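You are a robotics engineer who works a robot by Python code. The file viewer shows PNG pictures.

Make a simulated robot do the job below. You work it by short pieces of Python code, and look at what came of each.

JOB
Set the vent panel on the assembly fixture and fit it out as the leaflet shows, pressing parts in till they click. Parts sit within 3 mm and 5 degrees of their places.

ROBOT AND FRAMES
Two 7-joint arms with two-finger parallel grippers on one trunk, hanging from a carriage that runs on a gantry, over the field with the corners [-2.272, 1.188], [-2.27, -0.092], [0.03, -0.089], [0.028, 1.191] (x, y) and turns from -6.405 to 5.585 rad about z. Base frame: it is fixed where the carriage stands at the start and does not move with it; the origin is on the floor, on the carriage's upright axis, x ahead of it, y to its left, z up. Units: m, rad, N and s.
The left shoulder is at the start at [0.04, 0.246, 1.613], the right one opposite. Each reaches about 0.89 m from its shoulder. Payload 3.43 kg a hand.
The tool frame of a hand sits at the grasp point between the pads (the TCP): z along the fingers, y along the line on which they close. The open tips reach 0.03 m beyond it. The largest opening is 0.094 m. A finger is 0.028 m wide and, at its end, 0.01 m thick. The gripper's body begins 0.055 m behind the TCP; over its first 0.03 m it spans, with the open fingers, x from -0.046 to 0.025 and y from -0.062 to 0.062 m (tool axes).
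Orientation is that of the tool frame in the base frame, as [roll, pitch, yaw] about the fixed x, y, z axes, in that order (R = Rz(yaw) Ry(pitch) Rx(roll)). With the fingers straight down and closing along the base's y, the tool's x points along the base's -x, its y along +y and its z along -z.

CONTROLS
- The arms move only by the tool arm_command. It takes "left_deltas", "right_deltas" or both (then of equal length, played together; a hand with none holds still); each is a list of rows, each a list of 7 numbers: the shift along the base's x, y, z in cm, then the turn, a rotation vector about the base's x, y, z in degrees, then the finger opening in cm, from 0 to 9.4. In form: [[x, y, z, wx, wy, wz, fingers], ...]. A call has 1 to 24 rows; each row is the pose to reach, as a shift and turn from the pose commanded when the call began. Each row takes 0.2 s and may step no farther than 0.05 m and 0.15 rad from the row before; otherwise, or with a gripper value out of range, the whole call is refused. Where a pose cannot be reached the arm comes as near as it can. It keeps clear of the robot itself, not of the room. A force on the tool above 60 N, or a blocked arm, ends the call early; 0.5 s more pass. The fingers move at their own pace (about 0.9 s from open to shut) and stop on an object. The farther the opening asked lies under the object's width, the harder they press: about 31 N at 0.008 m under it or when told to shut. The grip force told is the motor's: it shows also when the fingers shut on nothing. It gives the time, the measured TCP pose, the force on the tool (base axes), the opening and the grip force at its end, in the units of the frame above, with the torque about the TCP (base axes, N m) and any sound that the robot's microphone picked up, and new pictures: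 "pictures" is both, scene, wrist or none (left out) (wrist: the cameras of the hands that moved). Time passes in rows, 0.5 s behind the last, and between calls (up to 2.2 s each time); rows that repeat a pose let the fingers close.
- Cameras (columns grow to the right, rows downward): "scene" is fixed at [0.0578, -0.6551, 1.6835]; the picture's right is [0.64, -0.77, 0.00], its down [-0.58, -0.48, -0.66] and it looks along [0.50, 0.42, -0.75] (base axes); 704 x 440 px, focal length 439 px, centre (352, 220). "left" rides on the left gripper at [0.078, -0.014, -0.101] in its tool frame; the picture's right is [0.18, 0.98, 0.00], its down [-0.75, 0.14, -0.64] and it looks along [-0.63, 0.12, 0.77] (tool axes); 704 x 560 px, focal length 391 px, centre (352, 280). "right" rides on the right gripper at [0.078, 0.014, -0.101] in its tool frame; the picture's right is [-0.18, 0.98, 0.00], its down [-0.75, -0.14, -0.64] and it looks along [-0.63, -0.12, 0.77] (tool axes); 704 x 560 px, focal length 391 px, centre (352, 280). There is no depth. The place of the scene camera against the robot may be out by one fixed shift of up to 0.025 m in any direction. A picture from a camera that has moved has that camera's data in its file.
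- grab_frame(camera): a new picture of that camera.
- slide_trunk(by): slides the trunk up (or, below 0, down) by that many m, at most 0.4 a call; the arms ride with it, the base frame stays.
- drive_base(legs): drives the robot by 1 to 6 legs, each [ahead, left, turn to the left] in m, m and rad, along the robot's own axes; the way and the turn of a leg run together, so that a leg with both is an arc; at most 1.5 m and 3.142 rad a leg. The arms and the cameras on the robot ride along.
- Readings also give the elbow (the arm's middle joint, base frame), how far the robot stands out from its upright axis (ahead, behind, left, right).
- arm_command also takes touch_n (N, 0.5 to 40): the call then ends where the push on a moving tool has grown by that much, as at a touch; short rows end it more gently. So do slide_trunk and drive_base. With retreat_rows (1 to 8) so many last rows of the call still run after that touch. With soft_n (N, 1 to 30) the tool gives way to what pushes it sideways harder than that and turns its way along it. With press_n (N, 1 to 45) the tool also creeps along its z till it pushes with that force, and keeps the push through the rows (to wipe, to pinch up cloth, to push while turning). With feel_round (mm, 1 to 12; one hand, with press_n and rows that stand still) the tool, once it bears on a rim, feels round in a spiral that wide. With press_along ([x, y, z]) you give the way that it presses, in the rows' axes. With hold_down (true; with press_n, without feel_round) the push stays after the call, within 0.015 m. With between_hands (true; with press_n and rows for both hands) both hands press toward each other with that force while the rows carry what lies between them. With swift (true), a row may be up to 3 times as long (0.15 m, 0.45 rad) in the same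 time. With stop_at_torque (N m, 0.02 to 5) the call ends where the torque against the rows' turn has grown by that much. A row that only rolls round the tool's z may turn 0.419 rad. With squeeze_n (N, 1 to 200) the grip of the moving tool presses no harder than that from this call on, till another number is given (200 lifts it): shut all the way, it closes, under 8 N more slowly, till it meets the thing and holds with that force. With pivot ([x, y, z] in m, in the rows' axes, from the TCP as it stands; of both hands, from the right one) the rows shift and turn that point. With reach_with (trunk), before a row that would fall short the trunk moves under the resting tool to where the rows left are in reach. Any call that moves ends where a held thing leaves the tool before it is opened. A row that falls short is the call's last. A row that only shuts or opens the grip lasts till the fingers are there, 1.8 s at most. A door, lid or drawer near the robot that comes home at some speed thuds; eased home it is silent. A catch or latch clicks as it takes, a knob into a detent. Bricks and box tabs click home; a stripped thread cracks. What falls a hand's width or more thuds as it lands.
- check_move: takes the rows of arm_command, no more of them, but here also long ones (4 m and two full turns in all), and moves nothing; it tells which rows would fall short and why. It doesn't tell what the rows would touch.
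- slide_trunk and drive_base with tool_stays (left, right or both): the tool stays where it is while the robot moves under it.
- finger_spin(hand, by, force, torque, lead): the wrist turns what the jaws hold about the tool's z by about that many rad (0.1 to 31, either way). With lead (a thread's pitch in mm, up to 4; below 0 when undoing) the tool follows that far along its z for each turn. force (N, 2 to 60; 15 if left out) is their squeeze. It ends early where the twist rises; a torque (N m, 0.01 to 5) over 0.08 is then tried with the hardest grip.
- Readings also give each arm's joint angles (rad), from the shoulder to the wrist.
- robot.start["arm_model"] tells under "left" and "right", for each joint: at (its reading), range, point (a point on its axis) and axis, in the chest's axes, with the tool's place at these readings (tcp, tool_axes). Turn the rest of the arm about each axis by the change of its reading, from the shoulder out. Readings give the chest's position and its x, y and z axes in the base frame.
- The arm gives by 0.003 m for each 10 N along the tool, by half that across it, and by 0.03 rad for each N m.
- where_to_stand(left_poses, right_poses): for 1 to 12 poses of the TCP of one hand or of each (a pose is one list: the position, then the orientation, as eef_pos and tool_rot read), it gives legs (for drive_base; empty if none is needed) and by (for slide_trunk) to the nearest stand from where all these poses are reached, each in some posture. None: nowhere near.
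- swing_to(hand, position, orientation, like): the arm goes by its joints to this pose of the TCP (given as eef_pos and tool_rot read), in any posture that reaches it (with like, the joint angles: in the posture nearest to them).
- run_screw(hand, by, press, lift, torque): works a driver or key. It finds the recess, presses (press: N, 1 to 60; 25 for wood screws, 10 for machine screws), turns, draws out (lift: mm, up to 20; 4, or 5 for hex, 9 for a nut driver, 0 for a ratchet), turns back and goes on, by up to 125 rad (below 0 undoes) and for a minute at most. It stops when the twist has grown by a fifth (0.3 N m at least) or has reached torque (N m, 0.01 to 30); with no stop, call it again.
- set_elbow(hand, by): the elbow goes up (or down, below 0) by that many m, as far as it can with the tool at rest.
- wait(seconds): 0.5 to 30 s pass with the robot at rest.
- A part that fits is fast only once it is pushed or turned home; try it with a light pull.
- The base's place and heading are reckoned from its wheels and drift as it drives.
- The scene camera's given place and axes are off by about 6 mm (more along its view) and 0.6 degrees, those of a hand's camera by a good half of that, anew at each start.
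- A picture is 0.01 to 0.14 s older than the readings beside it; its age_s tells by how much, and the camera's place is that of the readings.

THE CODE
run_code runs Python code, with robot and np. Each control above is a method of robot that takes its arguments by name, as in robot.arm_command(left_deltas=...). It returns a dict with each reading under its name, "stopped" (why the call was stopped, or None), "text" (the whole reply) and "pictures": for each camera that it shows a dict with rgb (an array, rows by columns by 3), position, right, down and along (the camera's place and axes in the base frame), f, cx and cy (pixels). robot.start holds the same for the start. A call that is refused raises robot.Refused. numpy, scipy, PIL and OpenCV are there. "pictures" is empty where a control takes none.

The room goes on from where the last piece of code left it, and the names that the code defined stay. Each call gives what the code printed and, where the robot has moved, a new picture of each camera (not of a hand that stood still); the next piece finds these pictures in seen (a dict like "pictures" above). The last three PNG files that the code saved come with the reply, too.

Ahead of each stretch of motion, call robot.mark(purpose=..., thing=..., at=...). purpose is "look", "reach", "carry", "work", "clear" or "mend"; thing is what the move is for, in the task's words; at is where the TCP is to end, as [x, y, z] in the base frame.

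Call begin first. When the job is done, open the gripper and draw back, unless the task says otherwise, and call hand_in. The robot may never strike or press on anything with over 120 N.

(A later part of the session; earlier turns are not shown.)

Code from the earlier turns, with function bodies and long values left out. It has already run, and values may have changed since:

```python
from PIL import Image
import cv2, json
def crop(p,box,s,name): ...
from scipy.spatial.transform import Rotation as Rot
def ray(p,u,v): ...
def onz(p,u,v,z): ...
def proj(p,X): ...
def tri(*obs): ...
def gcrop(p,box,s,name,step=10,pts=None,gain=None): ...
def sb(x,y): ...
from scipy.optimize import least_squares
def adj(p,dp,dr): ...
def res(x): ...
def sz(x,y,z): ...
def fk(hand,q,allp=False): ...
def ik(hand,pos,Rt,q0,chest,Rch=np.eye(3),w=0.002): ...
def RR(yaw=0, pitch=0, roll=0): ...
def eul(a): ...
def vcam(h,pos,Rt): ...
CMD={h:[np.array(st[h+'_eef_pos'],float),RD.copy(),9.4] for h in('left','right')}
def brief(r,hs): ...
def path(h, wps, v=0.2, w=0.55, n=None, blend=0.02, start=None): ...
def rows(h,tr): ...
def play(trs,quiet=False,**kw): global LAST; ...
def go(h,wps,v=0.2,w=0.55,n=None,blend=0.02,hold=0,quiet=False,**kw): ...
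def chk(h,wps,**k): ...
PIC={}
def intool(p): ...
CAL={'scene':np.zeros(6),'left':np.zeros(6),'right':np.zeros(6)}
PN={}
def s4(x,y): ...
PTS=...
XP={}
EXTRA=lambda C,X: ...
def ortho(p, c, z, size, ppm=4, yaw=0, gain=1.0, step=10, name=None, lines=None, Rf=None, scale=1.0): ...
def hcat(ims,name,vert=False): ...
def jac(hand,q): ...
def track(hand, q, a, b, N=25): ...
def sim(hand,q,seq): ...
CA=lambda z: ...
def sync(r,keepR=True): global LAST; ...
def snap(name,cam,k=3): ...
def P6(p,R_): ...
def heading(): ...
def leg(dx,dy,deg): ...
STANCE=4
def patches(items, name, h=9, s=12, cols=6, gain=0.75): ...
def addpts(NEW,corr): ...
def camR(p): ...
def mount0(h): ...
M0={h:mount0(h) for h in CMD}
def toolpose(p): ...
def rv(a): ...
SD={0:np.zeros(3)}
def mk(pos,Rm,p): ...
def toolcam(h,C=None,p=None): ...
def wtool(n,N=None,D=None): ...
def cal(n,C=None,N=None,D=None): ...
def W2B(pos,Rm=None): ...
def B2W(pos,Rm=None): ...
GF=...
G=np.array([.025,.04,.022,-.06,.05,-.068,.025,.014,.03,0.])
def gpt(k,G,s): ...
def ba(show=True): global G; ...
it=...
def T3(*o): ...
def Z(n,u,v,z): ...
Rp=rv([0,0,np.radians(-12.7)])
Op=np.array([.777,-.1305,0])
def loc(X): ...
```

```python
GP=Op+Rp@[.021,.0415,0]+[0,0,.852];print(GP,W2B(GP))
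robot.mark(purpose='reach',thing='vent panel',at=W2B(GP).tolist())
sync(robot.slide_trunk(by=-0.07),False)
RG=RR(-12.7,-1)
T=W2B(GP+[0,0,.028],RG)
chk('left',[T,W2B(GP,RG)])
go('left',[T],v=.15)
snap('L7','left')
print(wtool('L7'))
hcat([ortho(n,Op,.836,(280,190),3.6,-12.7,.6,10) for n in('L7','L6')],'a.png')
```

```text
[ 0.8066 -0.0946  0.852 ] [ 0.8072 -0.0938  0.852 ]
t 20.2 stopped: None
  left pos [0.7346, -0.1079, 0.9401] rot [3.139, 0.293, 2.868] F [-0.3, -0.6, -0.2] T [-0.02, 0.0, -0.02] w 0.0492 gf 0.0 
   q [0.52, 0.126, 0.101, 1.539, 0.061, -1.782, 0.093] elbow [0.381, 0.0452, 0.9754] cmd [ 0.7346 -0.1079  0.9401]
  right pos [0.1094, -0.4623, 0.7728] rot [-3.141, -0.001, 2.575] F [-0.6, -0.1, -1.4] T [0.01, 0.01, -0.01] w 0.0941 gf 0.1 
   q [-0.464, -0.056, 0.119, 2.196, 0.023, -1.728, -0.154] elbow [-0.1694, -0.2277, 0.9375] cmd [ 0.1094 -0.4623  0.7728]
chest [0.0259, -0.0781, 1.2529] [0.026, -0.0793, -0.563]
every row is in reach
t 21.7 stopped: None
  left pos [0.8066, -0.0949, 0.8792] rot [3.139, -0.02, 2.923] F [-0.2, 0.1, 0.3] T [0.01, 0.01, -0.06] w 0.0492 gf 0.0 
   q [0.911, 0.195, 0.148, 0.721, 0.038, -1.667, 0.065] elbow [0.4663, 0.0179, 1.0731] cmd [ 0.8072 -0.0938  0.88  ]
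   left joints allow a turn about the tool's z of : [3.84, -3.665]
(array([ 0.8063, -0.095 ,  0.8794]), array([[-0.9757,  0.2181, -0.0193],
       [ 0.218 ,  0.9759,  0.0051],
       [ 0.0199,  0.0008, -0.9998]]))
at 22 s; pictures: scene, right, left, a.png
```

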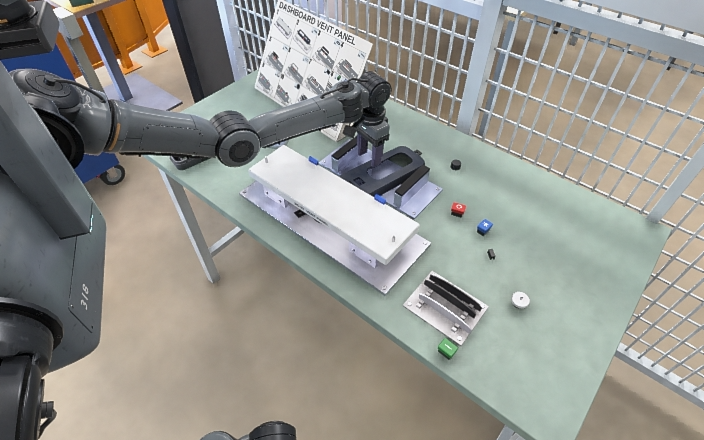

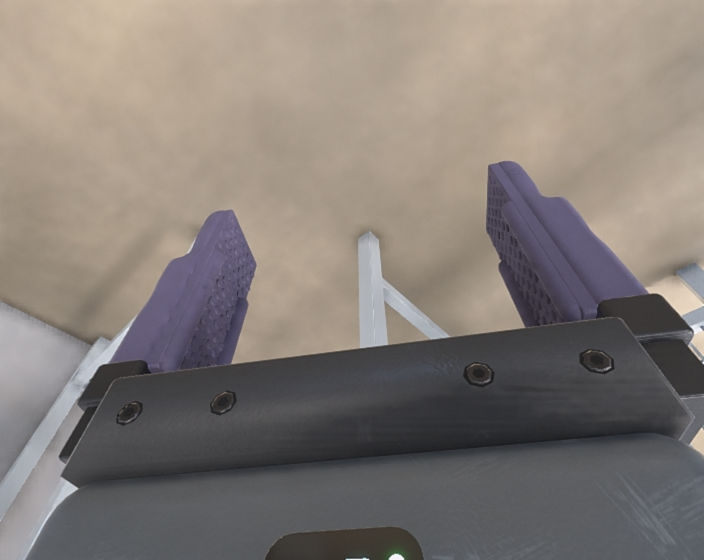

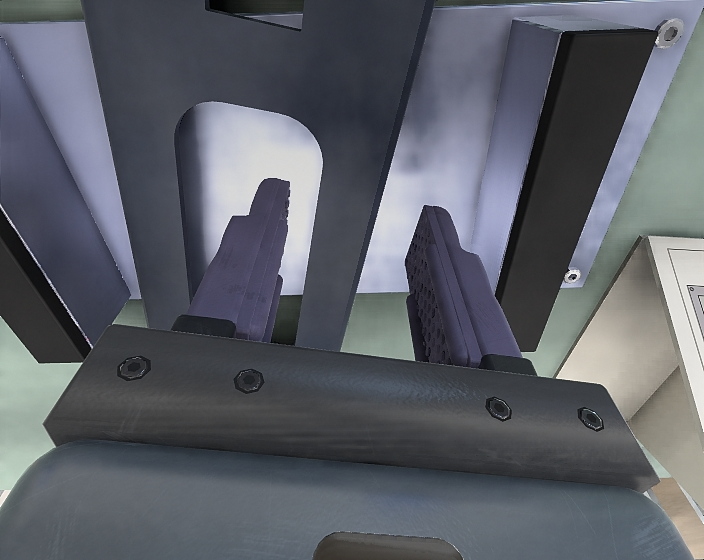

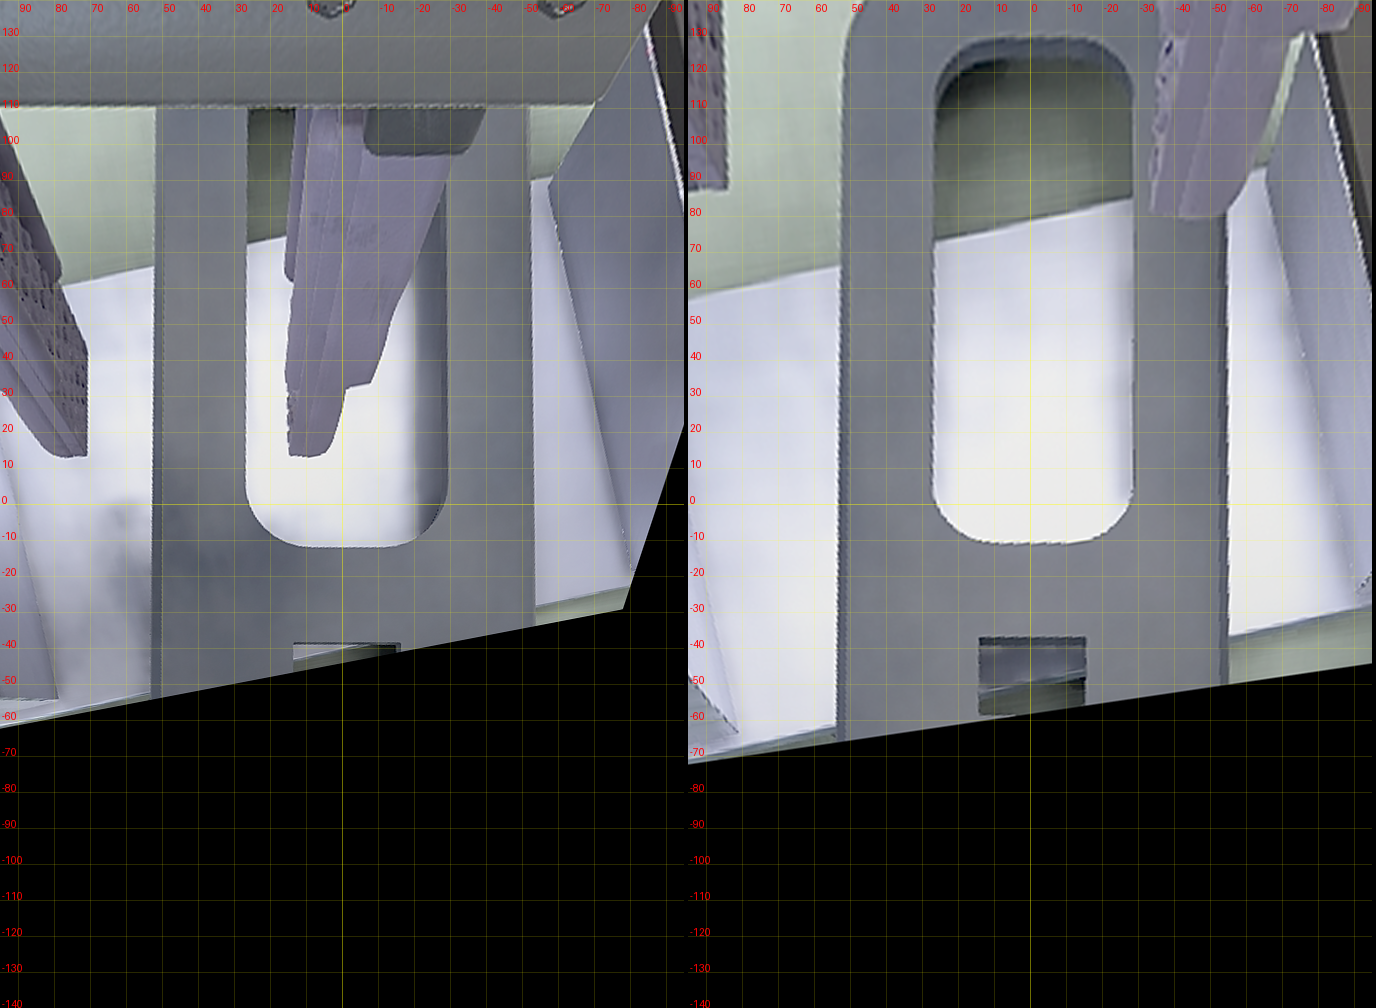

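```python
def grip(h,g,**kw):
    return play({h:[(CMD[h][0],CMD[h][1],g)]},**kw)
robot.mark(purpose='reach',thing='vent panel',at=W2B(GP).tolist())
T=W2B(GP+Rp@[0,-.0005,0.0005],RG)
t=path('left',[(T[0],T[1],4.4)],v=.08);t.append((T[0],T[1],0))
play({'left':t})
snap('L8','left');print(wtool('L8'))
hcat([ortho(n,Op,.836,(200,190),3.6,-12.7,.6,10) for n in('L7','L8')],'a.png')
```

```text
t 23.7 stopped: None
  left pos [0.8071, -0.0954, 0.8526] rot [3.136, -0.021, 2.922] F [1.0, -0.7, -0.1] T [0.12, -0.01, -0.03] w 0.0277 gf 30.8 
   q [0.92, 0.194, 0.145, 0.63, 0.038, -1.585, 0.068] elbow [0.4665, 0.0139, 1.0752] cmd [ 0.8071 -0.0943  0.8525]
   left joints allow a turn about the tool's z of : [3.665, -3.491]
(array([ 0.8066, -0.0957,  0.8527]), array([[-0.9755,  0.2192, -0.0188],
       [ 0.2191,  0.9757,  0.0079],
       [ 0.0201,  0.0036, -0.9998]]))
at 24 s; pictures: scene, left, a.png
```

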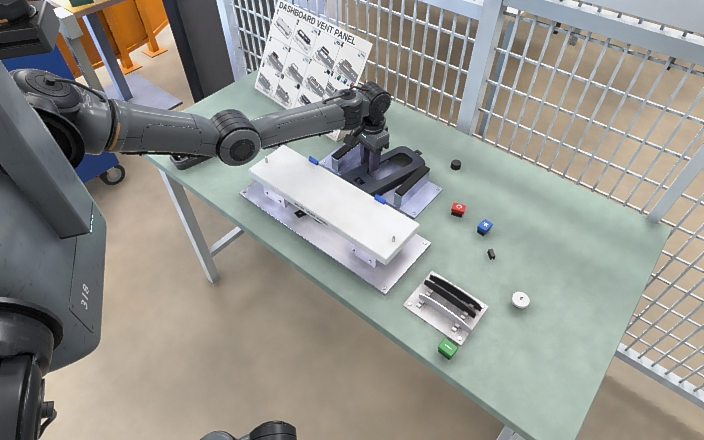

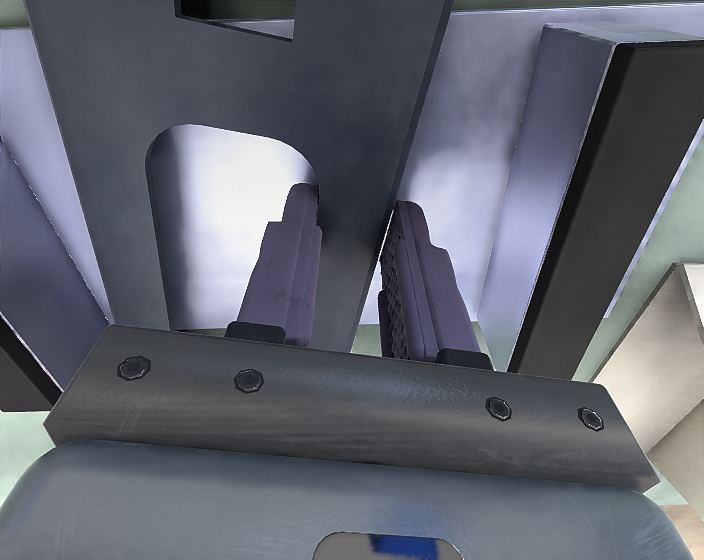

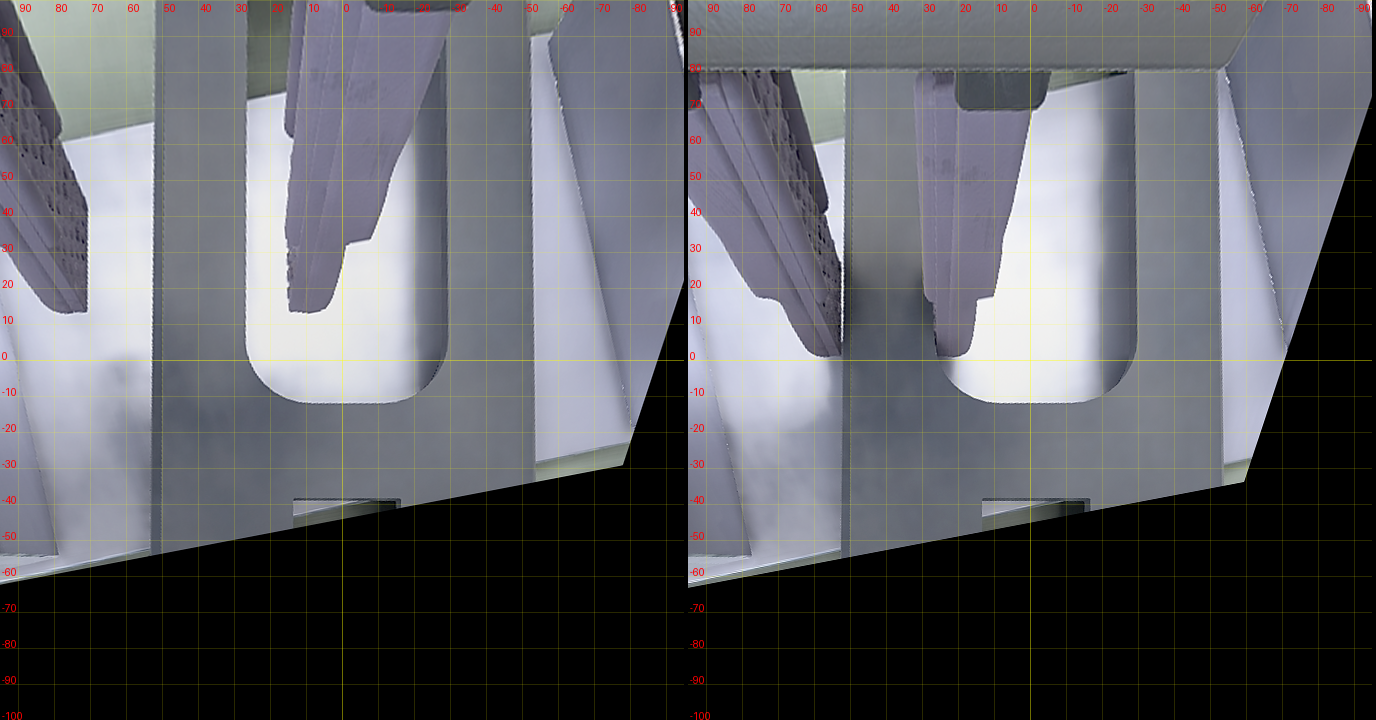

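```python
def H(p,R_):M=np.eye(4);M[:3,:3]=R_;M[:3,3]=p;return M
def unH(M):return M[:3,3].copy(),M[:3,:3].copy()
def RP(yaw,pitch=0,roll=0):return Rot.from_euler('xyz',[roll,-pitch,yaw],degrees=True).as_matrix()
Pw0=H(Op+Rp@[-.025,-.0016,0]+[0,0,.8075],RP(-12.9,-1))
TP=np.linalg.inv(H(*B2W(*CMD['left'][:2])))@Pw0   # panel in tool
def rrect(a,b,r,n=8,step=.01):
    o=[]
    for sx,sy,a0 in((1,1,0),(-1,1,90),(-1,-1,180),(1,-1,270)):
        for t in np.radians(a0+np.linspace(0,90,n)):o.append([sx*(a-r)+r*np.cos(t),sy*(b-r)+r*np.sin(t)])
    o=np.array(o+[o[0]]);q=[]
    for p0,p1 in zip(o,o[1:]):q+=list(np.linspace(p0,p1,max(1,int(np.linalg.norm(p1-p0)/step)),endpoint=False))
    return np.array(q)
def z3(a,z):return np.c_[a,np.full(len(a),z)]
cloud=np.r_[z3(rrect(.19,.06,.03),0),z3(rrect(.186,.057,.03),.03),[[s*.22,y,0] for s in(-1,1) for y in(.003,.026)]]
BOX={'top':([.535,-.356,.870],[.669,.099,.894]),'blueL':([.66,-.035,.89],[.674,0,.908]),'blueR':([.66,-.26,.89],[.674,-.22,.908]),'pinL':([.58,.073,.89],[.59,.083,.912]),'pinR':([.58,-.342,.89],[.59,-.332,.912]),'railL':([.745,-.03,.8],[.877,-.007,.858]),'railR':([.745,-.252,.8],[.877,-.229,.858]),'postL':([.546,-.016,.8],[.66,.056,.87]),'postR':([.546,-.315,.8],[.66,-.243,.87]),'base':([.507,-.38,.79],[.70,.125,.811]),'rbase':([.742,-.3,.79],[.881,.041,.806])}
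def clear(M,cl=None):
    X=(cloud if cl is None else cl)@M[:3,:3].T+M[:3,3];o={}
    for k,(a,b) in BOX.items():
        d=np.maximum(np.array(a)-X,X-np.array(b));o[k]=np.min(np.linalg.norm(np.maximum(d,0),axis=1)+np.minimum(d.max(1),0))
    lf=np.array([[.846,.06,.803]])+np.linspace(0,1,12)[:,None,None]*[.148,-.013,.257]+np.linspace(0,1,15)[None,:,None]*[.036,.418,0]
    o['leaf']=np.linalg.norm(X[:,None]-lf.reshape(-1,3)[None],axis=2).min()
    return {k:int(v*1000) for k,v in sorted(o.items(),key=lambda kv:kv[1])[:4]},X[:,0].max().round(3)
e0=(Pw0@[-.22,0,0,1])[:3]
def pose_e(s,lat,dz,al,yaw=-12.9):
    R_=RP(yaw,al);e=e0+Rp@[s,lat,0]+[0,0,dz];return H(e+R_@[.22,0,0],R_)
PL=[pose_e(*a) for a in((0.002,.001,.006,0.5),(.025,.002,.006,6),(.06,.002,.005,12.5),(.09,.002,.004,17.5),(.12,.002,.005,22),(.15,.002,.012,25))]
def toolfor(M):return W2B(*unH(M@np.linalg.inv(TP)))
print(clear(Pw0))
for M in PL:print(toolfor(M)[0],clear(M))
chk('left',[toolfor(M) for M in PL],v=.1,w=.25,blend=.005)
robot.mark(purpose='carry',thing='vent panel',at=[.56,-.083,.938])
go('left',[toolfor(M) for M in PL[:2]],v=.05,w=.15,blend=.003)
snap('L9','left')
a=np.hstack([PIC['L8']['rgb'][:350],PIC['L9']['rgb'][:350]]);Image.fromarray(a).save('a.png')
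```

```text
({'base': -2, 'rbase': 0, 'railR': 12, 'postL': 15}, np.float64(0.972))
[ 0.8082 -0.0935  0.8654] ({'base': 6, 'rbase': 13, 'railR': 13, 'postL': 15}, np.float64(0.975))
[ 0.8252 -0.0962  0.8906] ({'base': 6, 'top': 9, 'railR': 14, 'postL': 19}, np.float64(0.995))
[ 0.8496 -0.1017  0.9184] ({'top': 3, 'base': 5, 'postL': 26, 'railR': 28}, np.float64(1.021))
[ 0.8693 -0.106   0.9387] ({'base': 4, 'top': 5, 'railL': 30, 'blueL': 34}, np.float64(1.041))
[ 0.8884 -0.1103  0.9581] ({'base': 5, 'top': 10, 'railL': 30, 'rbase': 37}, np.float64(1.059))
[ 0.9101 -0.1151  0.9769] ({'base': 12, 'top': 26, 'railL': 31, 'rbase': 35}, np.float64(1.079))
every row is in reach
t 25.6 stopped: None
  left pos [0.8254, -0.0958, 0.89] rot [3.14, 0.103, 2.923] F [0.0, 0.2, -1.6] T [0.07, -0.13, 0.02] w 0.0277 gf 31.1 
   q [0.881, 0.195, 0.141, 0.798, 0.042, -1.593, 0.066] elbow [0.4632, 0.0184, 1.0659] cmd [ 0.8252 -0.0962  0.8906]
   left joints allow a turn about the tool's z of : [4.014, -3.84]
at 26 s; pictures: scene, left, a.png
```

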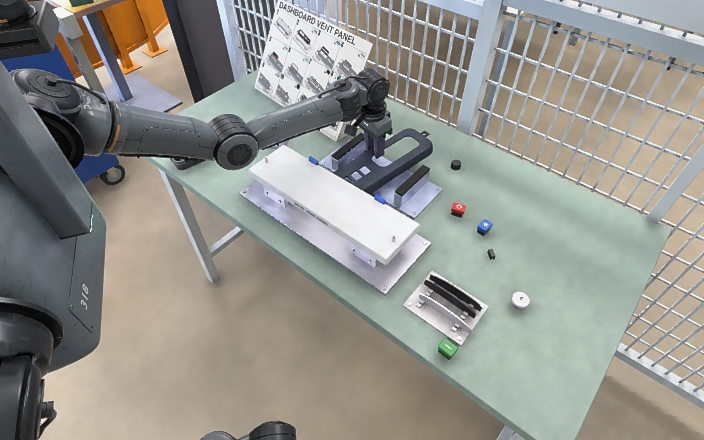

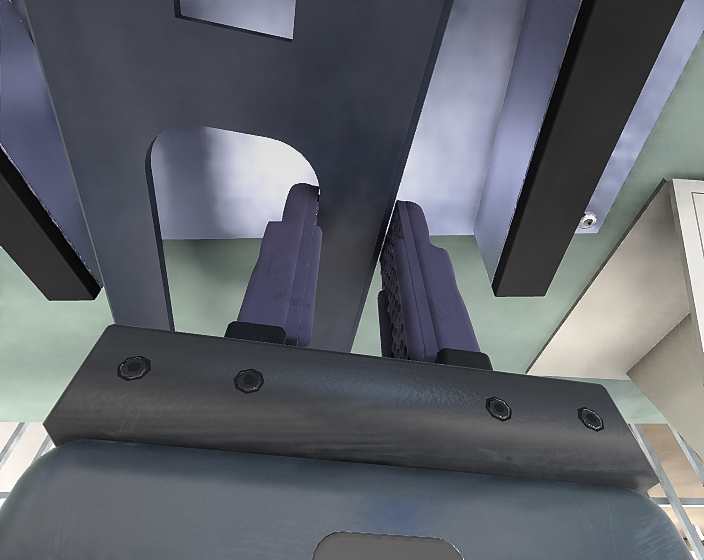

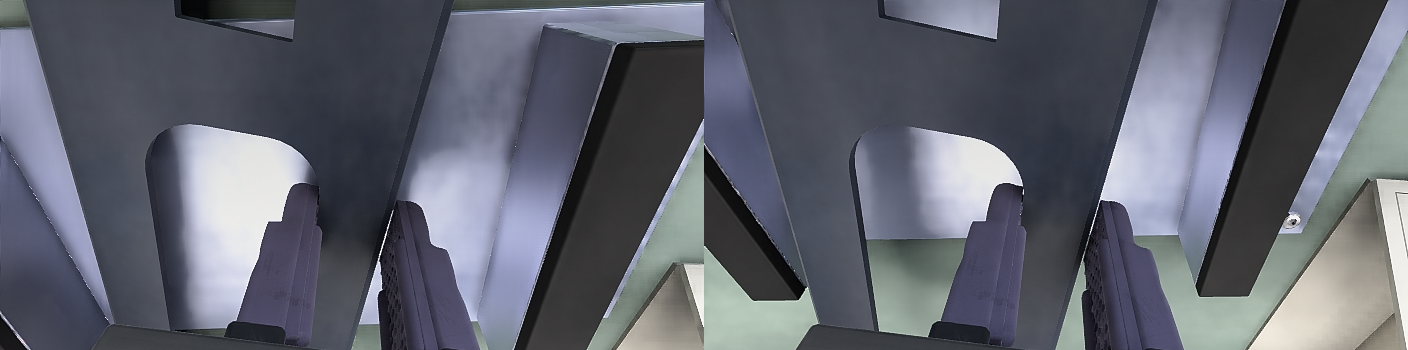

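```python
PL=[pose_e(*a) for a in((.06,.002,.005,11),(.09,.002,.005,15.5),(.12,.002,.006,20),(.148,.002,.012,23))]
for M in PL:print(toolfor(M)[0],clear(M))
for dz in(.03,.06,.09,.13):M=PL[-1].copy();M[2,3]+=dz;print(dz,clear(M))
chk('left',[toolfor(M) for M in PL],v=.1,w=.25,blend=.005)
robot.mark(purpose='carry',thing='vent panel',at=[.56,-.083,.938])
r=go('left',[toolfor(M) for M in PL],v=.07,w=.2,blend=.004)
snap('L10','left')
```

```text
[ 0.8521 -0.1022  0.9119] ({'base': 5, 'top': 6, 'railR': 22, 'postL': 26}, np.float64(1.024))
[ 0.8733 -0.1069  0.9313] ({'base': 5, 'top': 7, 'railL': 30, 'railR': 32}, np.float64(1.045))
[ 0.8931 -0.1113  0.951 ] ({'base': 6, 'top': 11, 'railL': 30, 'rbase': 36}, np.float64(1.064))
[ 0.9133 -0.1158  0.9691] ({'base': 12, 'top': 26, 'railL': 31, 'rbase': 35}, np.float64(1.083))
0.03 ({'top': 21, 'railL': 35, 'base': 42, 'railR': 53}, np.float64(1.083))
0.06 ({'top': 14, 'blueL': 50, 'railL': 54, 'blueR': 60}, np.float64(1.083))
0.09 ({'top': 24, 'blueL': 50, 'blueR': 64, 'railL': 80}, np.float64(1.083))
0.13 ({'top': 61, 'blueL': 67, 'blueR': 86, 'postL': 110}, np.float64(1.083))
every row is in reach
t 28.2 stopped: None
  left pos [0.9128, -0.1162, 0.9681] rot [-3.138, 0.396, 2.926] F [-0.2, 0.3, -1.9] T [0.05, -0.11, 0.01] w 0.0276 gf 31.2 
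   q [1.119, 0.234, 0.08, 0.545, 0.035, -1.281, 0.073] elbow [0.4944, 0.0116, 1.1345] cmd [ 0.9133 -0.1158  0.9691]
   left joints allow a turn about the tool's z of : [3.665, -3.491]
at 28 s; pictures: scene, left
```

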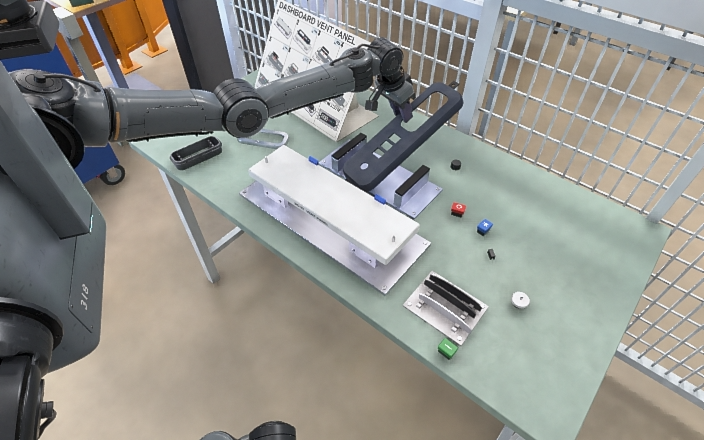

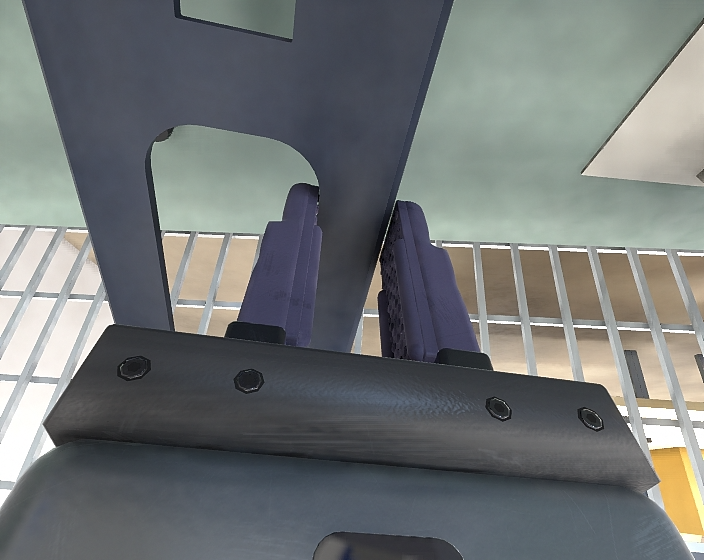

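```python
snap('S3','scene')
M=H(*wtool('L10'))@TP
gcrop(PIC['S3'],(320,60,480,220),6,'a.png',20,pts=proj(cal('S3'),cloud@M[:3,:3].T+M[:3,3]))
print(clear(M))
sync(robot.slide_trunk(by=0.135),True)
PF=H([.6005,-.1295,.892],RP(90.2))   # panel's place on the fixture
def up(M,dz):M=M.copy();M[2,3]+=dz;return M
Mn=H(*B2W(*CMD['left'][:2]))@TP;print(Mn[:3,3])
W1=[toolfor(H([.76,-.14,1.0],RP(15,10))),toolfor(up(PF,.04))]
tl=path('left',W1,v=.15,w=.5)
for p,R_,g in tl[::3]:print(p,clear(H(*B2W(p,R_))@TP))
chk('left',W1)
RO=([.50,-.43,1.02],RR(22,22,8))
print(vcam('right',*RO)['position'],proj(vcam('right',*RO),[[.586,-.337,.9],[.586,-.337,.93],[.585,.078,.9],[.575,-.5,.82]]).round().tolist())
Rh=rv([0,0,heading()]);p0=CMD['right'][0]
for d in([.06,.065,.04],[.06,.045,.06],[.06,.03,.06]):
    W2=[(p0+Rh@d,RR(-25,3)),RO];print(W2[0][0],end=' ');chk('right',W2)
chk('right',[RO])
```

```text
({'base': 12, 'top': 25, 'railL': 32, 'rbase': 35}, np.float64(1.083))
t 30.5 stopped: None
  left pos [0.9121, -0.1161, 1.1024] rot [-3.138, 0.396, 2.926] F [-0.2, -0.1, -1.7] T [0.03, -0.12, 0.01] w 0.0276 gf 30.9 
   q [1.114, 0.237, 0.079, 0.552, 0.021, -1.285, 0.087] elbow [0.4981, 0.011, 1.2684] cmd [ 0.9121 -0.1161  1.1024]
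  right pos [0.1067, -0.4615, 0.9057] rot [-3.141, -0.001, 2.575] F [-0.4, 0.3, -1.2] T [-0.02, -0.02, 0.01] w 0.0941 gf 0.0 
   q [-0.466, -0.056, 0.119, 2.196, 0.023, -1.728, -0.154] elbow [-0.1687, -0.2283, 1.0708] cmd [ 0.1067 -0.4615  0.9057]
chest [0.0244, -0.0774, 1.3887] [0.0259, -0.0793, -0.563]
[ 0.8789 -0.1535  1.0426]
[ 0.903  -0.1141  1.0989] ({'top': 62, 'blueL': 72, 'blueR': 82, 'postL': 114}, np.float64(1.075))
[ 0.8393 -0.1003  1.0741] ({'top': 65, 'blueR': 66, 'blueL': 90, 'postR': 106}, np.float64(1.021))
[ 0.7753 -0.0887  1.0499] ({'top': 66, 'blueR': 68, 'postR': 96, 'leaf': 101}, np.float64(0.958))
[ 0.7256 -0.0874  1.0333] ({'top': 60, 'blueR': 60, 'pinR': 64, 'postR': 84}, np.float64(0.896))
[ 0.6764 -0.0865  1.017 ] ({'pinR': 43, 'blueR': 53, 'top': 54, 'blueL': 68}, np.float64(0.838))
[ 0.6271 -0.0855  1.0007] ({'pinR': 33, 'blueR': 42, 'top': 47, 'blueL': 52}, np.float64(0.77))
[ 0.5779 -0.0846  0.9843] ({'pinR': 25, 'blueR': 29, 'pinL': 32, 'blueL': 34}, np.float64(0.693))
every row is in reach
[ 0.3955 -0.4684  1.0849] [[428.0, 200.0], [433.0, 234.0], [776.0, 281.0], [210.0, 47.0]]
[ 0.1922 -0.4388  0.9457] right hand would fall short: row 2, 3, 4, 5, 6, 7, 8, 9, 10, 11, 12, 13, 14 (row 2: the arm would meet the robot's body; short by 0.011 m and 0.017 rad; another posture of the arm reaches the last pose; with reach_with the robot looks for a place from which the rows are in reach)
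[ 0.1815 -0.4557  0.9657] right hand would fall short: row 2, 3, 4, 5, 6, 7, 8, 9, 10, 11, 12, 13, 14 (row 2: the arm would meet the robot's body; short by 0.025 m and 0.035 rad; another posture of the arm reaches the last pose; with reach_with the robot looks for a place from which the rows are in reach)
[ 0.1734 -0.4683  0.9657] right hand would fall short: row 2, 3, 4, 5, 6, 7, 8, 9, 10, 11, 12, 13, 14 (row 2: the arm would meet the robot's body; short by 0.027 m and 0.035 rad; another posture of the arm reaches the last pose; with reach_with the robot looks for a place from which the rows are in reach)
right hand would fall short: row 3, 4, 5, 6, 7, 8, 9, 10, 11, 12, 13 (row 3: the arm would meet the robot's body; short by 0.012 m and 0.035 rad; another posture of the arm reaches the last pose; with reach_with the robot looks for a place from which the rows are in reach)
at 30 s; pictures: scene, right, left, a.png
```

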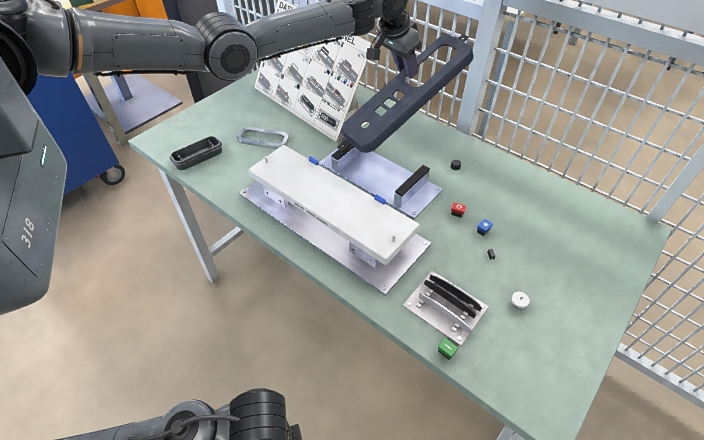

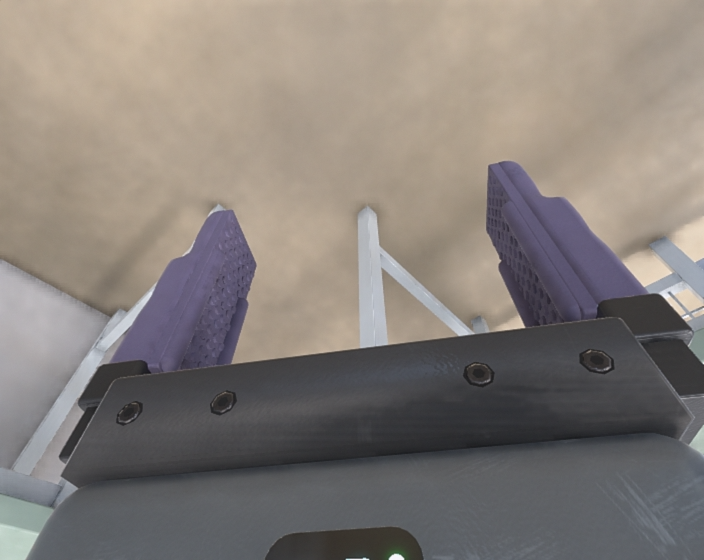

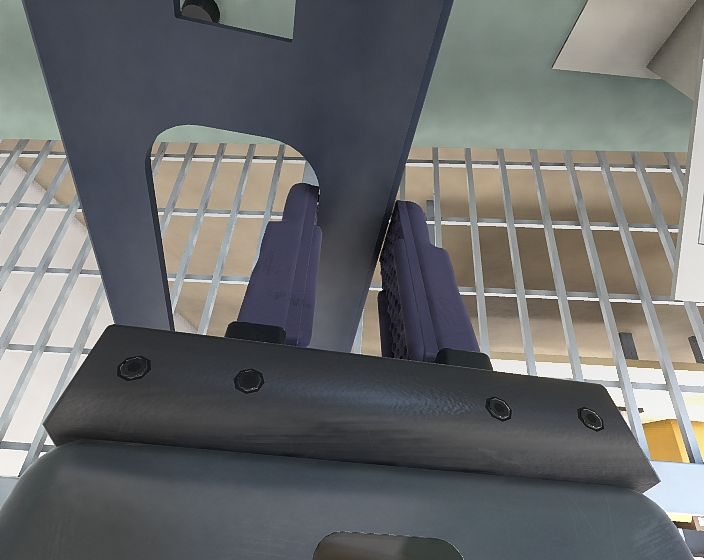

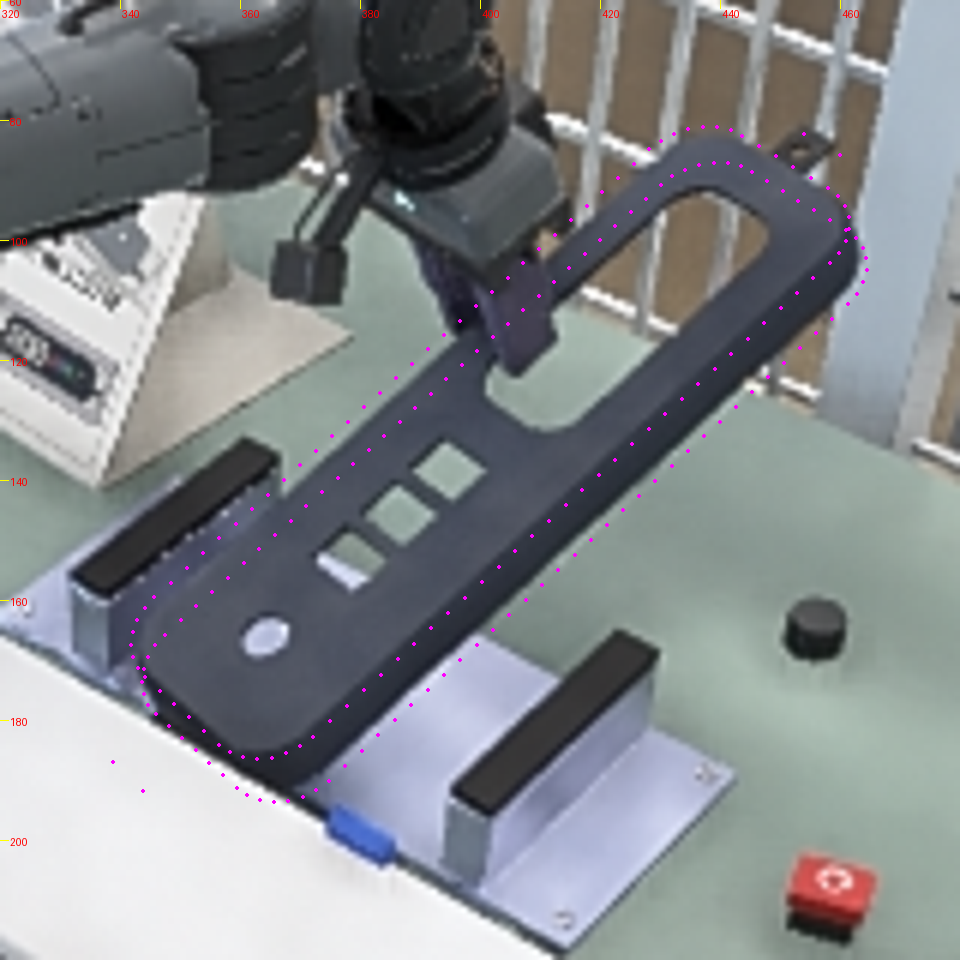

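```python
snap('S4','scene');snap('L11','left')
R00=CMD['right'][1]
for d,y in(([.075,.08,0],-32),([.06,.10,0],-32),([.10,.12,0],-32),([.12,.14,.0],-32),([.12,.14,.02],-45),([.1,.16,.0],-32),([.15,.17,.0],-32)):
    W2=[(p0+Rh@d,RR(y)),RO];print(W2[0][0],end=' ');chk('right',W2)
```

```text
[ 0.2129 -0.4342  0.9057] right hand would fall short: row 6, 7, 8, 9, 10, 11, 12, 13, 14, 15 (row 6: the arm would meet the robot's body; short by 0.018 m and 0.07 rad; another posture of the arm reaches the last pose; with reach_with the robot looks for a place from which the rows are in reach)
[ 0.211  -0.4092  0.9057] right hand would fall short: row 7, 8, 9, 10, 11, 12, 13, 14, 15 (row 7: the arm would meet the robot's body; short by 0.016 m and 0.052 rad; another posture of the arm reaches the last pose; with reach_with the robot looks for a place from which the rows are in reach)
[ 0.2554 -0.4138  0.9057] right hand would fall short: row 12, 15, 16 (row 12: the arm would meet the robot's body; short by 0.025 m and 0.105 rad; another posture of the arm reaches the last pose; with reach_with the robot looks for a place from which the rows are in reach)
[ 0.2831 -0.4076  0.9057] right hand would fall short: row 12, 16, 17 (row 12: the arm would meet the robot's body; short by 0.007 m and 0.035 rad; another posture of the arm reaches the last pose; with reach_with the robot looks for a place from which the rows are in reach)
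[ 0.2831 -0.4076  0.9257] right hand would fall short: row 14, 18, 19 (row 14: the arm would meet the robot's body; short by 0.018 m and 0.105 rad; another posture of the arm reaches the last pose; with reach_with the robot looks for a place from which the rows are in reach)
[ 0.2769 -0.38    0.9057] right hand would fall short: row 13, 16, 17 (row 13: the arm would meet the robot's body; short by 0.012 m and 0.052 rad; another posture of the arm reaches the last pose; with reach_with the robot looks for a place from which the rows are in reach)
[ 0.3245 -0.3984  0.9057] right hand would fall short: row 13, 16, 17, 18 (row 13: the arm would meet the robot's body; short by 0.009 m and 0.052 rad; another posture of the arm reaches the last pose; with reach_with the robot looks for a place from which the rows are in reach)
at 30 s; pictures: scene
```

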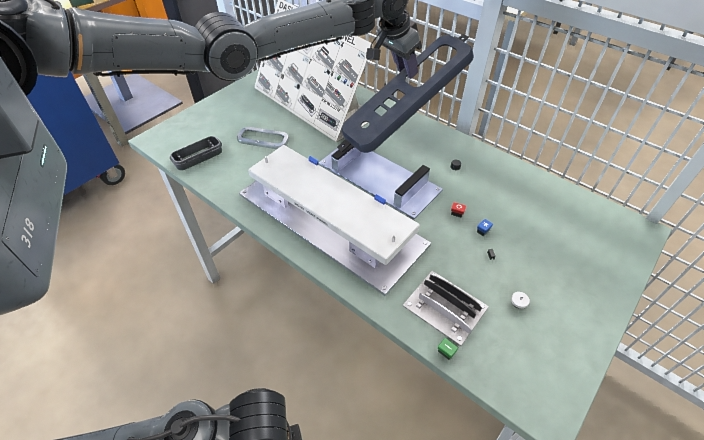

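```python
robot.mark(purpose='look',thing='locating pin of the assembly fixture',at=RO[0])
r=robot.set_elbow(hand='right',by=0.02);LAST=r;brief(r,['right'])
chk('right',[RO])
```

```text
t 30.9 stopped: None
  right pos [0.107, -0.4616, 0.9059] rot [-3.141, -0.001, 2.575] F [-0.9, 0.2, -0.1] T [0.01, 0.01, 0.01] w 0.0941 gf 0.1 
   q [-0.466, -0.056, 0.119, 2.197, 0.023, -1.728, -0.154] elbow [-0.1687, -0.2283, 1.0708] cmd [ 0.1067 -0.4615  0.9057]
right hand would fall short: row 3, 4, 5, 6, 7, 8, 9, 10, 11, 12, 13 (row 3: the arm would meet the robot's body; short by 0.012 m and 0.035 rad; another posture of the arm reaches the last pose; with reach_with the robot looks for a place from which the rows are in reach)
at 31 s; pictures: scene
```

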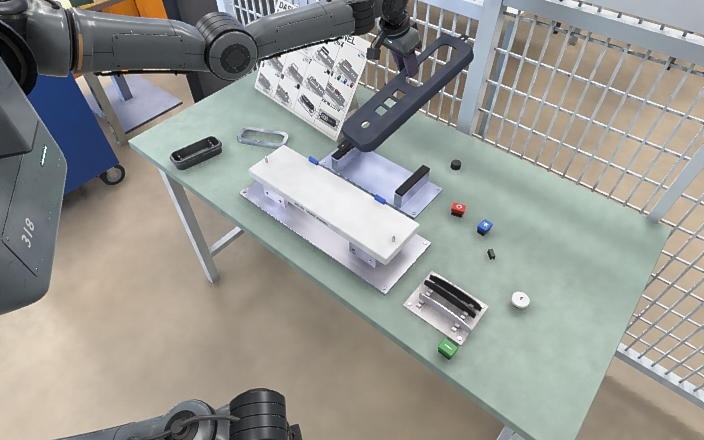

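```python
robot.mark(purpose='carry',thing='vent panel',at=toolfor(PF)[0].tolist())
go('left',W1,v=.15,w=.5)
snap('L12','left');snap('S5','scene')
ch=np.array(LAST['chest position']);Rh=rv([0,0,heading()])
q,e=ik('right',*RO,np.array([0.6,0.25,-0.6,1.4,-0.1,-1.5,-0.7]),ch,Rh);print(q,e,fk('right',q,True)[2][3])
qa=np.array(LAST['right_joint angles'])
for s in np.linspace(0,1,6):
    p_,R_,P_=fk('right',qa+(q-qa)*s,True);print(Rh@p_+ch,P_[3])
```

```text
t 35.7 stopped: None
  left pos [0.5588, -0.0846, 0.9805] rot [3.139, -0.003, -1.564] F [0.8, 0.4, -2.3] T [0.11, 0.11, 0.01] w 0.0276 gf 30.7 
   q [0.147, 0.213, -0.18, 1.838, 0.583, -2.012, 1.758] elbow [0.295, 0.1225, 1.065] cmd [ 0.5582 -0.0843  0.9778]
   left joints allow a turn about the tool's z of : [1.571, -1.222]
[ 0.4194 -0.325  -0.0216  1.4606 -0.091  -1.6404 -0.8812] 2.950819424215198e-05 [ 0.1992 -0.1374 -0.2803]
[ 0.1066 -0.4611  0.9086] [-0.0837 -0.2309 -0.3166]
[ 0.183  -0.4662  0.902 ] [-0.0257 -0.2119 -0.3321]
[ 0.2645 -0.4666  0.9101] [ 0.034  -0.1929 -0.336 ]
[ 0.3472 -0.4612  0.9332] [ 0.093  -0.1742 -0.3283]
[ 0.427  -0.4491  0.9705] [ 0.1488 -0.1556 -0.3094]
[ 0.5  -0.43  1.02] [ 0.1992 -0.1374 -0.2803]
at 36 s; pictures: scene, left
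```

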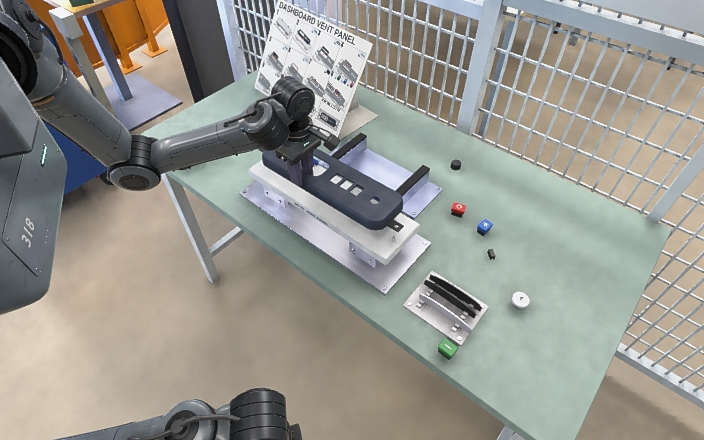

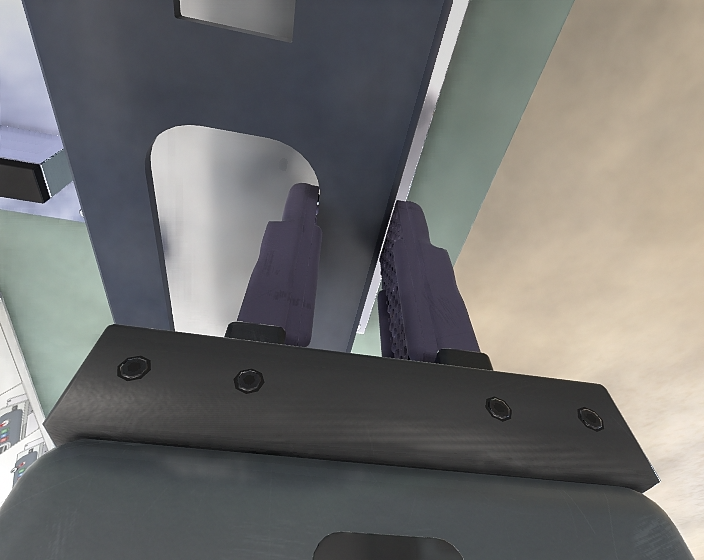

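```python
def ikfix(hand,pos,Rt,q0,chest,Rch,j,val):
    pl=Rch.T@(np.array(pos)-chest);Rl=Rch.T@Rt
    def f(q):
        p,R_=fk(hand,q);return np.r_[p-pl,0.2*Rot.from_matrix(R_@Rl.T).as_rotvec(),q[j]-val]
    o=least_squares(f,q0);return o.x,np.linalg.norm(o.fun)
for RO in (([.50,-.43,1.02],RR(22,22,8)),([.51,-.41,1.01],RR(-10,12,40)),([.51,-.40,1.0],RR(0,14,30))):
    print(vcam('right',*RO)['position'],proj(vcam('right',*RO),[[.586,-.337,.9],[.586,-.337,.935],[.585,.078,.9],[.575,-.5,.82]]).round().tolist())
    for j2 in(-.1,0,.1,.2):
        q,e=ikfix('right',*RO,np.array([0.4,0.1,-0.5,1.4,0.4,-1.5,-1.]),ch,Rh,1,j2);print(q.round(2),round(e,4),fk('right',q,True)[2][3])
```

```text
[ 0.3955 -0.4684  1.0849] [[428.0, 200.0], [434.0, 240.0], [776.0, 281.0], [210.0, 47.0]]
[ 0.9  -0.1  -0.86  0.79  2.16 -2.37 -2.47] 0.0 [ 0.3144 -0.1889 -0.1929]
[ 0.73  0.   -0.25  1.15 -1.55 -1.15  0.74] 0.0 [ 0.2891 -0.2383 -0.2316]
[ 0.79  0.1  -0.45  1.17 -1.5  -0.97  0.84] 0.0 [ 0.2999 -0.2665 -0.2187]
[ 0.87  0.2  -0.68  1.2  -1.43 -0.78  0.94] 0.0 [ 0.3126 -0.2943 -0.1979]
[ 0.4162 -0.4328  1.0954] [[431.0, 245.0], [433.0, 284.0], [852.0, 383.0], [231.0, 88.0]]
[ 0.5  -0.11 -0.56  1.41  0.42 -1.69 -0.93] 0.0243 [ 0.2251 -0.1938 -0.2806]
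[ 0.5  -0.01 -0.7   1.5   0.5  -1.69 -0.89] 0.049 [ 0.223  -0.2222 -0.2858]
[ 1.07  0.1  -1.    1.02 -1.46 -0.76  1.14] 0.0 [ 0.3457 -0.2539 -0.1491]
[ 1.32  0.2  -1.54  1.17 -1.24 -0.32  1.38] 0.007 [ 0.3683 -0.2825 -0.0815]
[ 0.4131 -0.4263  1.0809] [[415.0, 240.0], [416.0, 282.0], [836.0, 368.0], [202.0, 77.0]]
[ 0.75 -0.1  -0.32  1.05 -1.47 -1.36  0.73] 0.0 [ 0.2911 -0.2024 -0.2254]
[ 0.85  0.   -0.58  1.04 -1.49 -1.12  0.9 ] 0.0 [ 0.3115 -0.2292 -0.2044]
[ 0.98  0.1  -0.9   1.06 -1.43 -0.83  1.07] 0.0 [ 0.333  -0.2558 -0.1727]
[ 1.3   0.2  -1.53  1.18 -1.2  -0.33  1.37] 0.0025 [ 0.366  -0.2828 -0.0902]
at 36 s; pictures: none, as the robot has not moved
```

```python
for RO,mid in ((([.52,-.40,1.0],RR(-40,15,65)),RR(-90,10,65)),(([.52,-.40,1.0],RR(-25,15,50)),RR(-90,8,65)),(([.52,-.40,1.0],RR(-25,15,50)),None),(([.52,-.40,1.0],RR(-50,15,75)),None)):
    print(vcam('right',*RO)['position'],proj(vcam('right',*RO),[[.586,-.337,.9],[.586,-.337,.935],[.585,.078,.9],[.575,-.5,.82]]).round().tolist())
    W2=[(p0+(np.array(RO[0])-p0)*.15,mid),RO] if mid is not None else [RO]
    chk('right',W2)
```

```text
[ 0.4245 -0.4037  1.0865] [[455.0, 250.0], [453.0, 292.0], [1034.0, 440.0], [254.0, 94.0]]
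right hand would fall short: row 7, 8, 9, 10, 11, 12, 13 (row 7: the arm would meet the robot's body; short by 0.026 m and 0.07 rad; another posture of the arm reaches the last pose; with reach_with the robot looks for a place from which the rows are in reach)
[ 0.4215 -0.4094  1.0826] [[448.0, 237.0], [447.0, 280.0], [988.0, 397.0], [238.0, 82.0]]
right hand would fall short: row 6, 7, 8, 9, 10, 11, 12, 13 (row 6: the arm would meet the robot's body; short by 0.018 m and 0.035 rad; another posture of the arm reaches the last pose; with reach_with the robot looks for a place from which the rows are in reach)
[ 0.4215 -0.4094  1.0826] [[448.0, 237.0], [447.0, 280.0], [988.0, 397.0], [238.0, 82.0]]
right hand would fall short: row 3, 4, 5, 6, 7, 8, 9, 10, 11, 12, 13 (row 3: the arm would meet the robot's body; short by 0.017 m and 0.035 rad; another posture of the arm reaches the last pose; with reach_with the robot looks for a place from which the rows are in reach)
[ 0.4273 -0.4004  1.0896] [[458.0, 259.0], [455.0, 301.0], [1063.0, 468.0], [262.0, 105.0]]
right hand would fall short: row 3, 4, 5, 6, 7, 8, 9, 10, 11, 12, 13 (row 3: the arm would meet the robot's body; short by 0.032 m and 0.07 rad; another posture of the arm reaches the last pose; with reach_with the robot looks for a place from which the rows are in reach)
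at 36 s; pictures: scene
```

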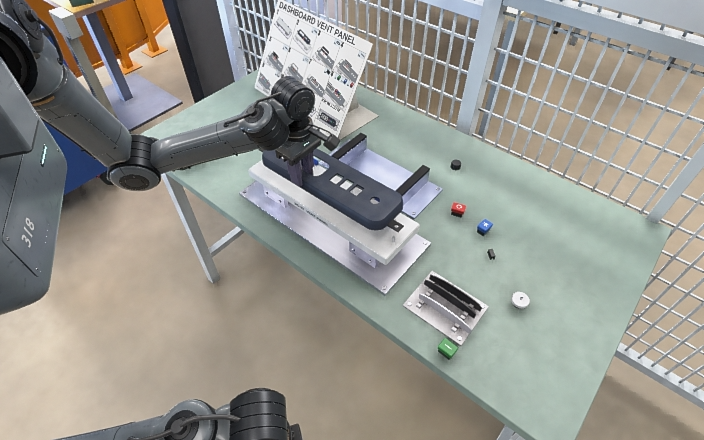

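```python
def simrows(h,tr,show=True):
    q=np.array(LAST[h+'_joint angles']);c=LAST['chest position'];th=np.degrees(heading());a=CMD[h]
    for i,b in enumerate(tr):
        q,e=track(h,q,(a[0],a[1],c,th),(b[0],b[1],c,th),N=4);a=b
        if show:print(i+1,q.round(2),'%.3f'%e,fk(h,q,True)[2][3].round(3))
    return q
RO=([.52,-.40,1.0],RR(-40,15,65))
simrows('right',path('right',[(p0+(np.array(RO[0])-p0)*.15,RR(-90,10,65)),RO]))
for mid in (([.25,-.43,.915],RR(-100,12,85)),([.30,-.42,.92],RR(-100,10,90)),([.30,-.42,.93],RR(-90,14,80)),([.33,-.41,.93],RR(-90,10,90))):
  for RO in (([.52,-.40,1.0],RR(-40,15,65)),([.52,-.40,.99],RR(-65,15,90))):
    print(mid[0],end=' ');chk('right',[mid,RO])
```

```text
1 [-0.45  0.01  0.05  2.18  0.01 -1.72 -0.08] 0.000 [-0.08  -0.251 -0.318]
2 [-0.41  0.14 -0.08  2.17 -0.02 -1.71  0.07] 0.000 [-0.064 -0.289 -0.321]
3 [-0.31  0.25 -0.23  2.14 -0.05 -1.73  0.21] 0.000 [-0.031 -0.323 -0.324]
4 [-0.21  0.23 -0.29  2.09 -0.09 -1.76  0.18] 0.000 [ 0.001 -0.315 -0.331]
5 [-0.11  0.2  -0.33  2.03 -0.12 -1.78  0.15] 0.000 [ 0.033 -0.303 -0.335]
6 [-0.01  0.16 -0.37  1.96 -0.15 -1.79  0.11] 0.000 [ 0.065 -0.289 -0.337]
7 [ 0.08  0.11 -0.4   1.88 -0.19 -1.79  0.06] 0.000 [ 0.095 -0.273 -0.335]
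8 [ 0.17  0.07 -0.42  1.79 -0.22 -1.78  0.02] 0.000 [ 0.125 -0.256 -0.329]
9 [ 0.26  0.02 -0.44  1.69 -0.25 -1.76 -0.04] 0.000 [ 0.153 -0.239 -0.321]
10 [ 0.35 -0.03 -0.45  1.58 -0.27 -1.73 -0.09] 0.000 [ 0.181 -0.222 -0.309]
11 [ 0.44 -0.08 -0.45  1.46 -0.3  -1.69 -0.14] 0.000 [ 0.209 -0.205 -0.293]
12 [ 0.52 -0.12 -0.45  1.34 -0.32 -1.65 -0.18] 0.000 [ 0.23  -0.192 -0.277]
13 [ 0.56 -0.14 -0.45  1.28 -0.33 -1.63 -0.2 ] 0.000 [ 0.241 -0.186 -0.268]
[0.25, -0.43, 0.915] every row is in reach
[0.25, -0.43, 0.915] right hand would fall short: row 7, 8, 9, 10, 11, 12, 13 (row 7: the arm would meet the robot's body; short by 0.017 m and 0.035 rad; another posture of the arm reaches the last pose; with reach_with the robot looks for a place from which the rows are in reach)
[0.3, -0.42, 0.92] every row is in reach
[0.3, -0.42, 0.92] right hand would fall short: row 7, 8, 9, 10, 11, 12, 13 (row 7: the arm would meet the robot's body; short by 0.035 m and 0.087 rad; another posture of the arm reaches the last pose; with reach_with the robot looks for a place from which the rows are in reach)
[0.3, -0.42, 0.93] every row is in reach
[0.3, -0.42, 0.93] every row is in reach
[0.33, -0.41, 0.93] right hand would fall short: row 3, 4, 5, 6, 7, 8, 9, 10, 11, 12, 13 (row 3: the arm would meet the robot's body; short by 0.022 m and 0.052 rad; another posture of the arm reaches the last pose; with reach_with the robot looks for a place from which the rows are in reach)
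[0.33, -0.41, 0.93] right hand would fall short: row 3, 4, 5, 6, 7, 8, 9, 10, 11, 12, 13 (row 3: the arm would meet the robot's body; short by 0.021 m and 0.052 rad; another posture of the arm reaches the last pose; with reach_with the robot looks for a place from which the rows are in reach)
at 36 s; pictures: scene
```

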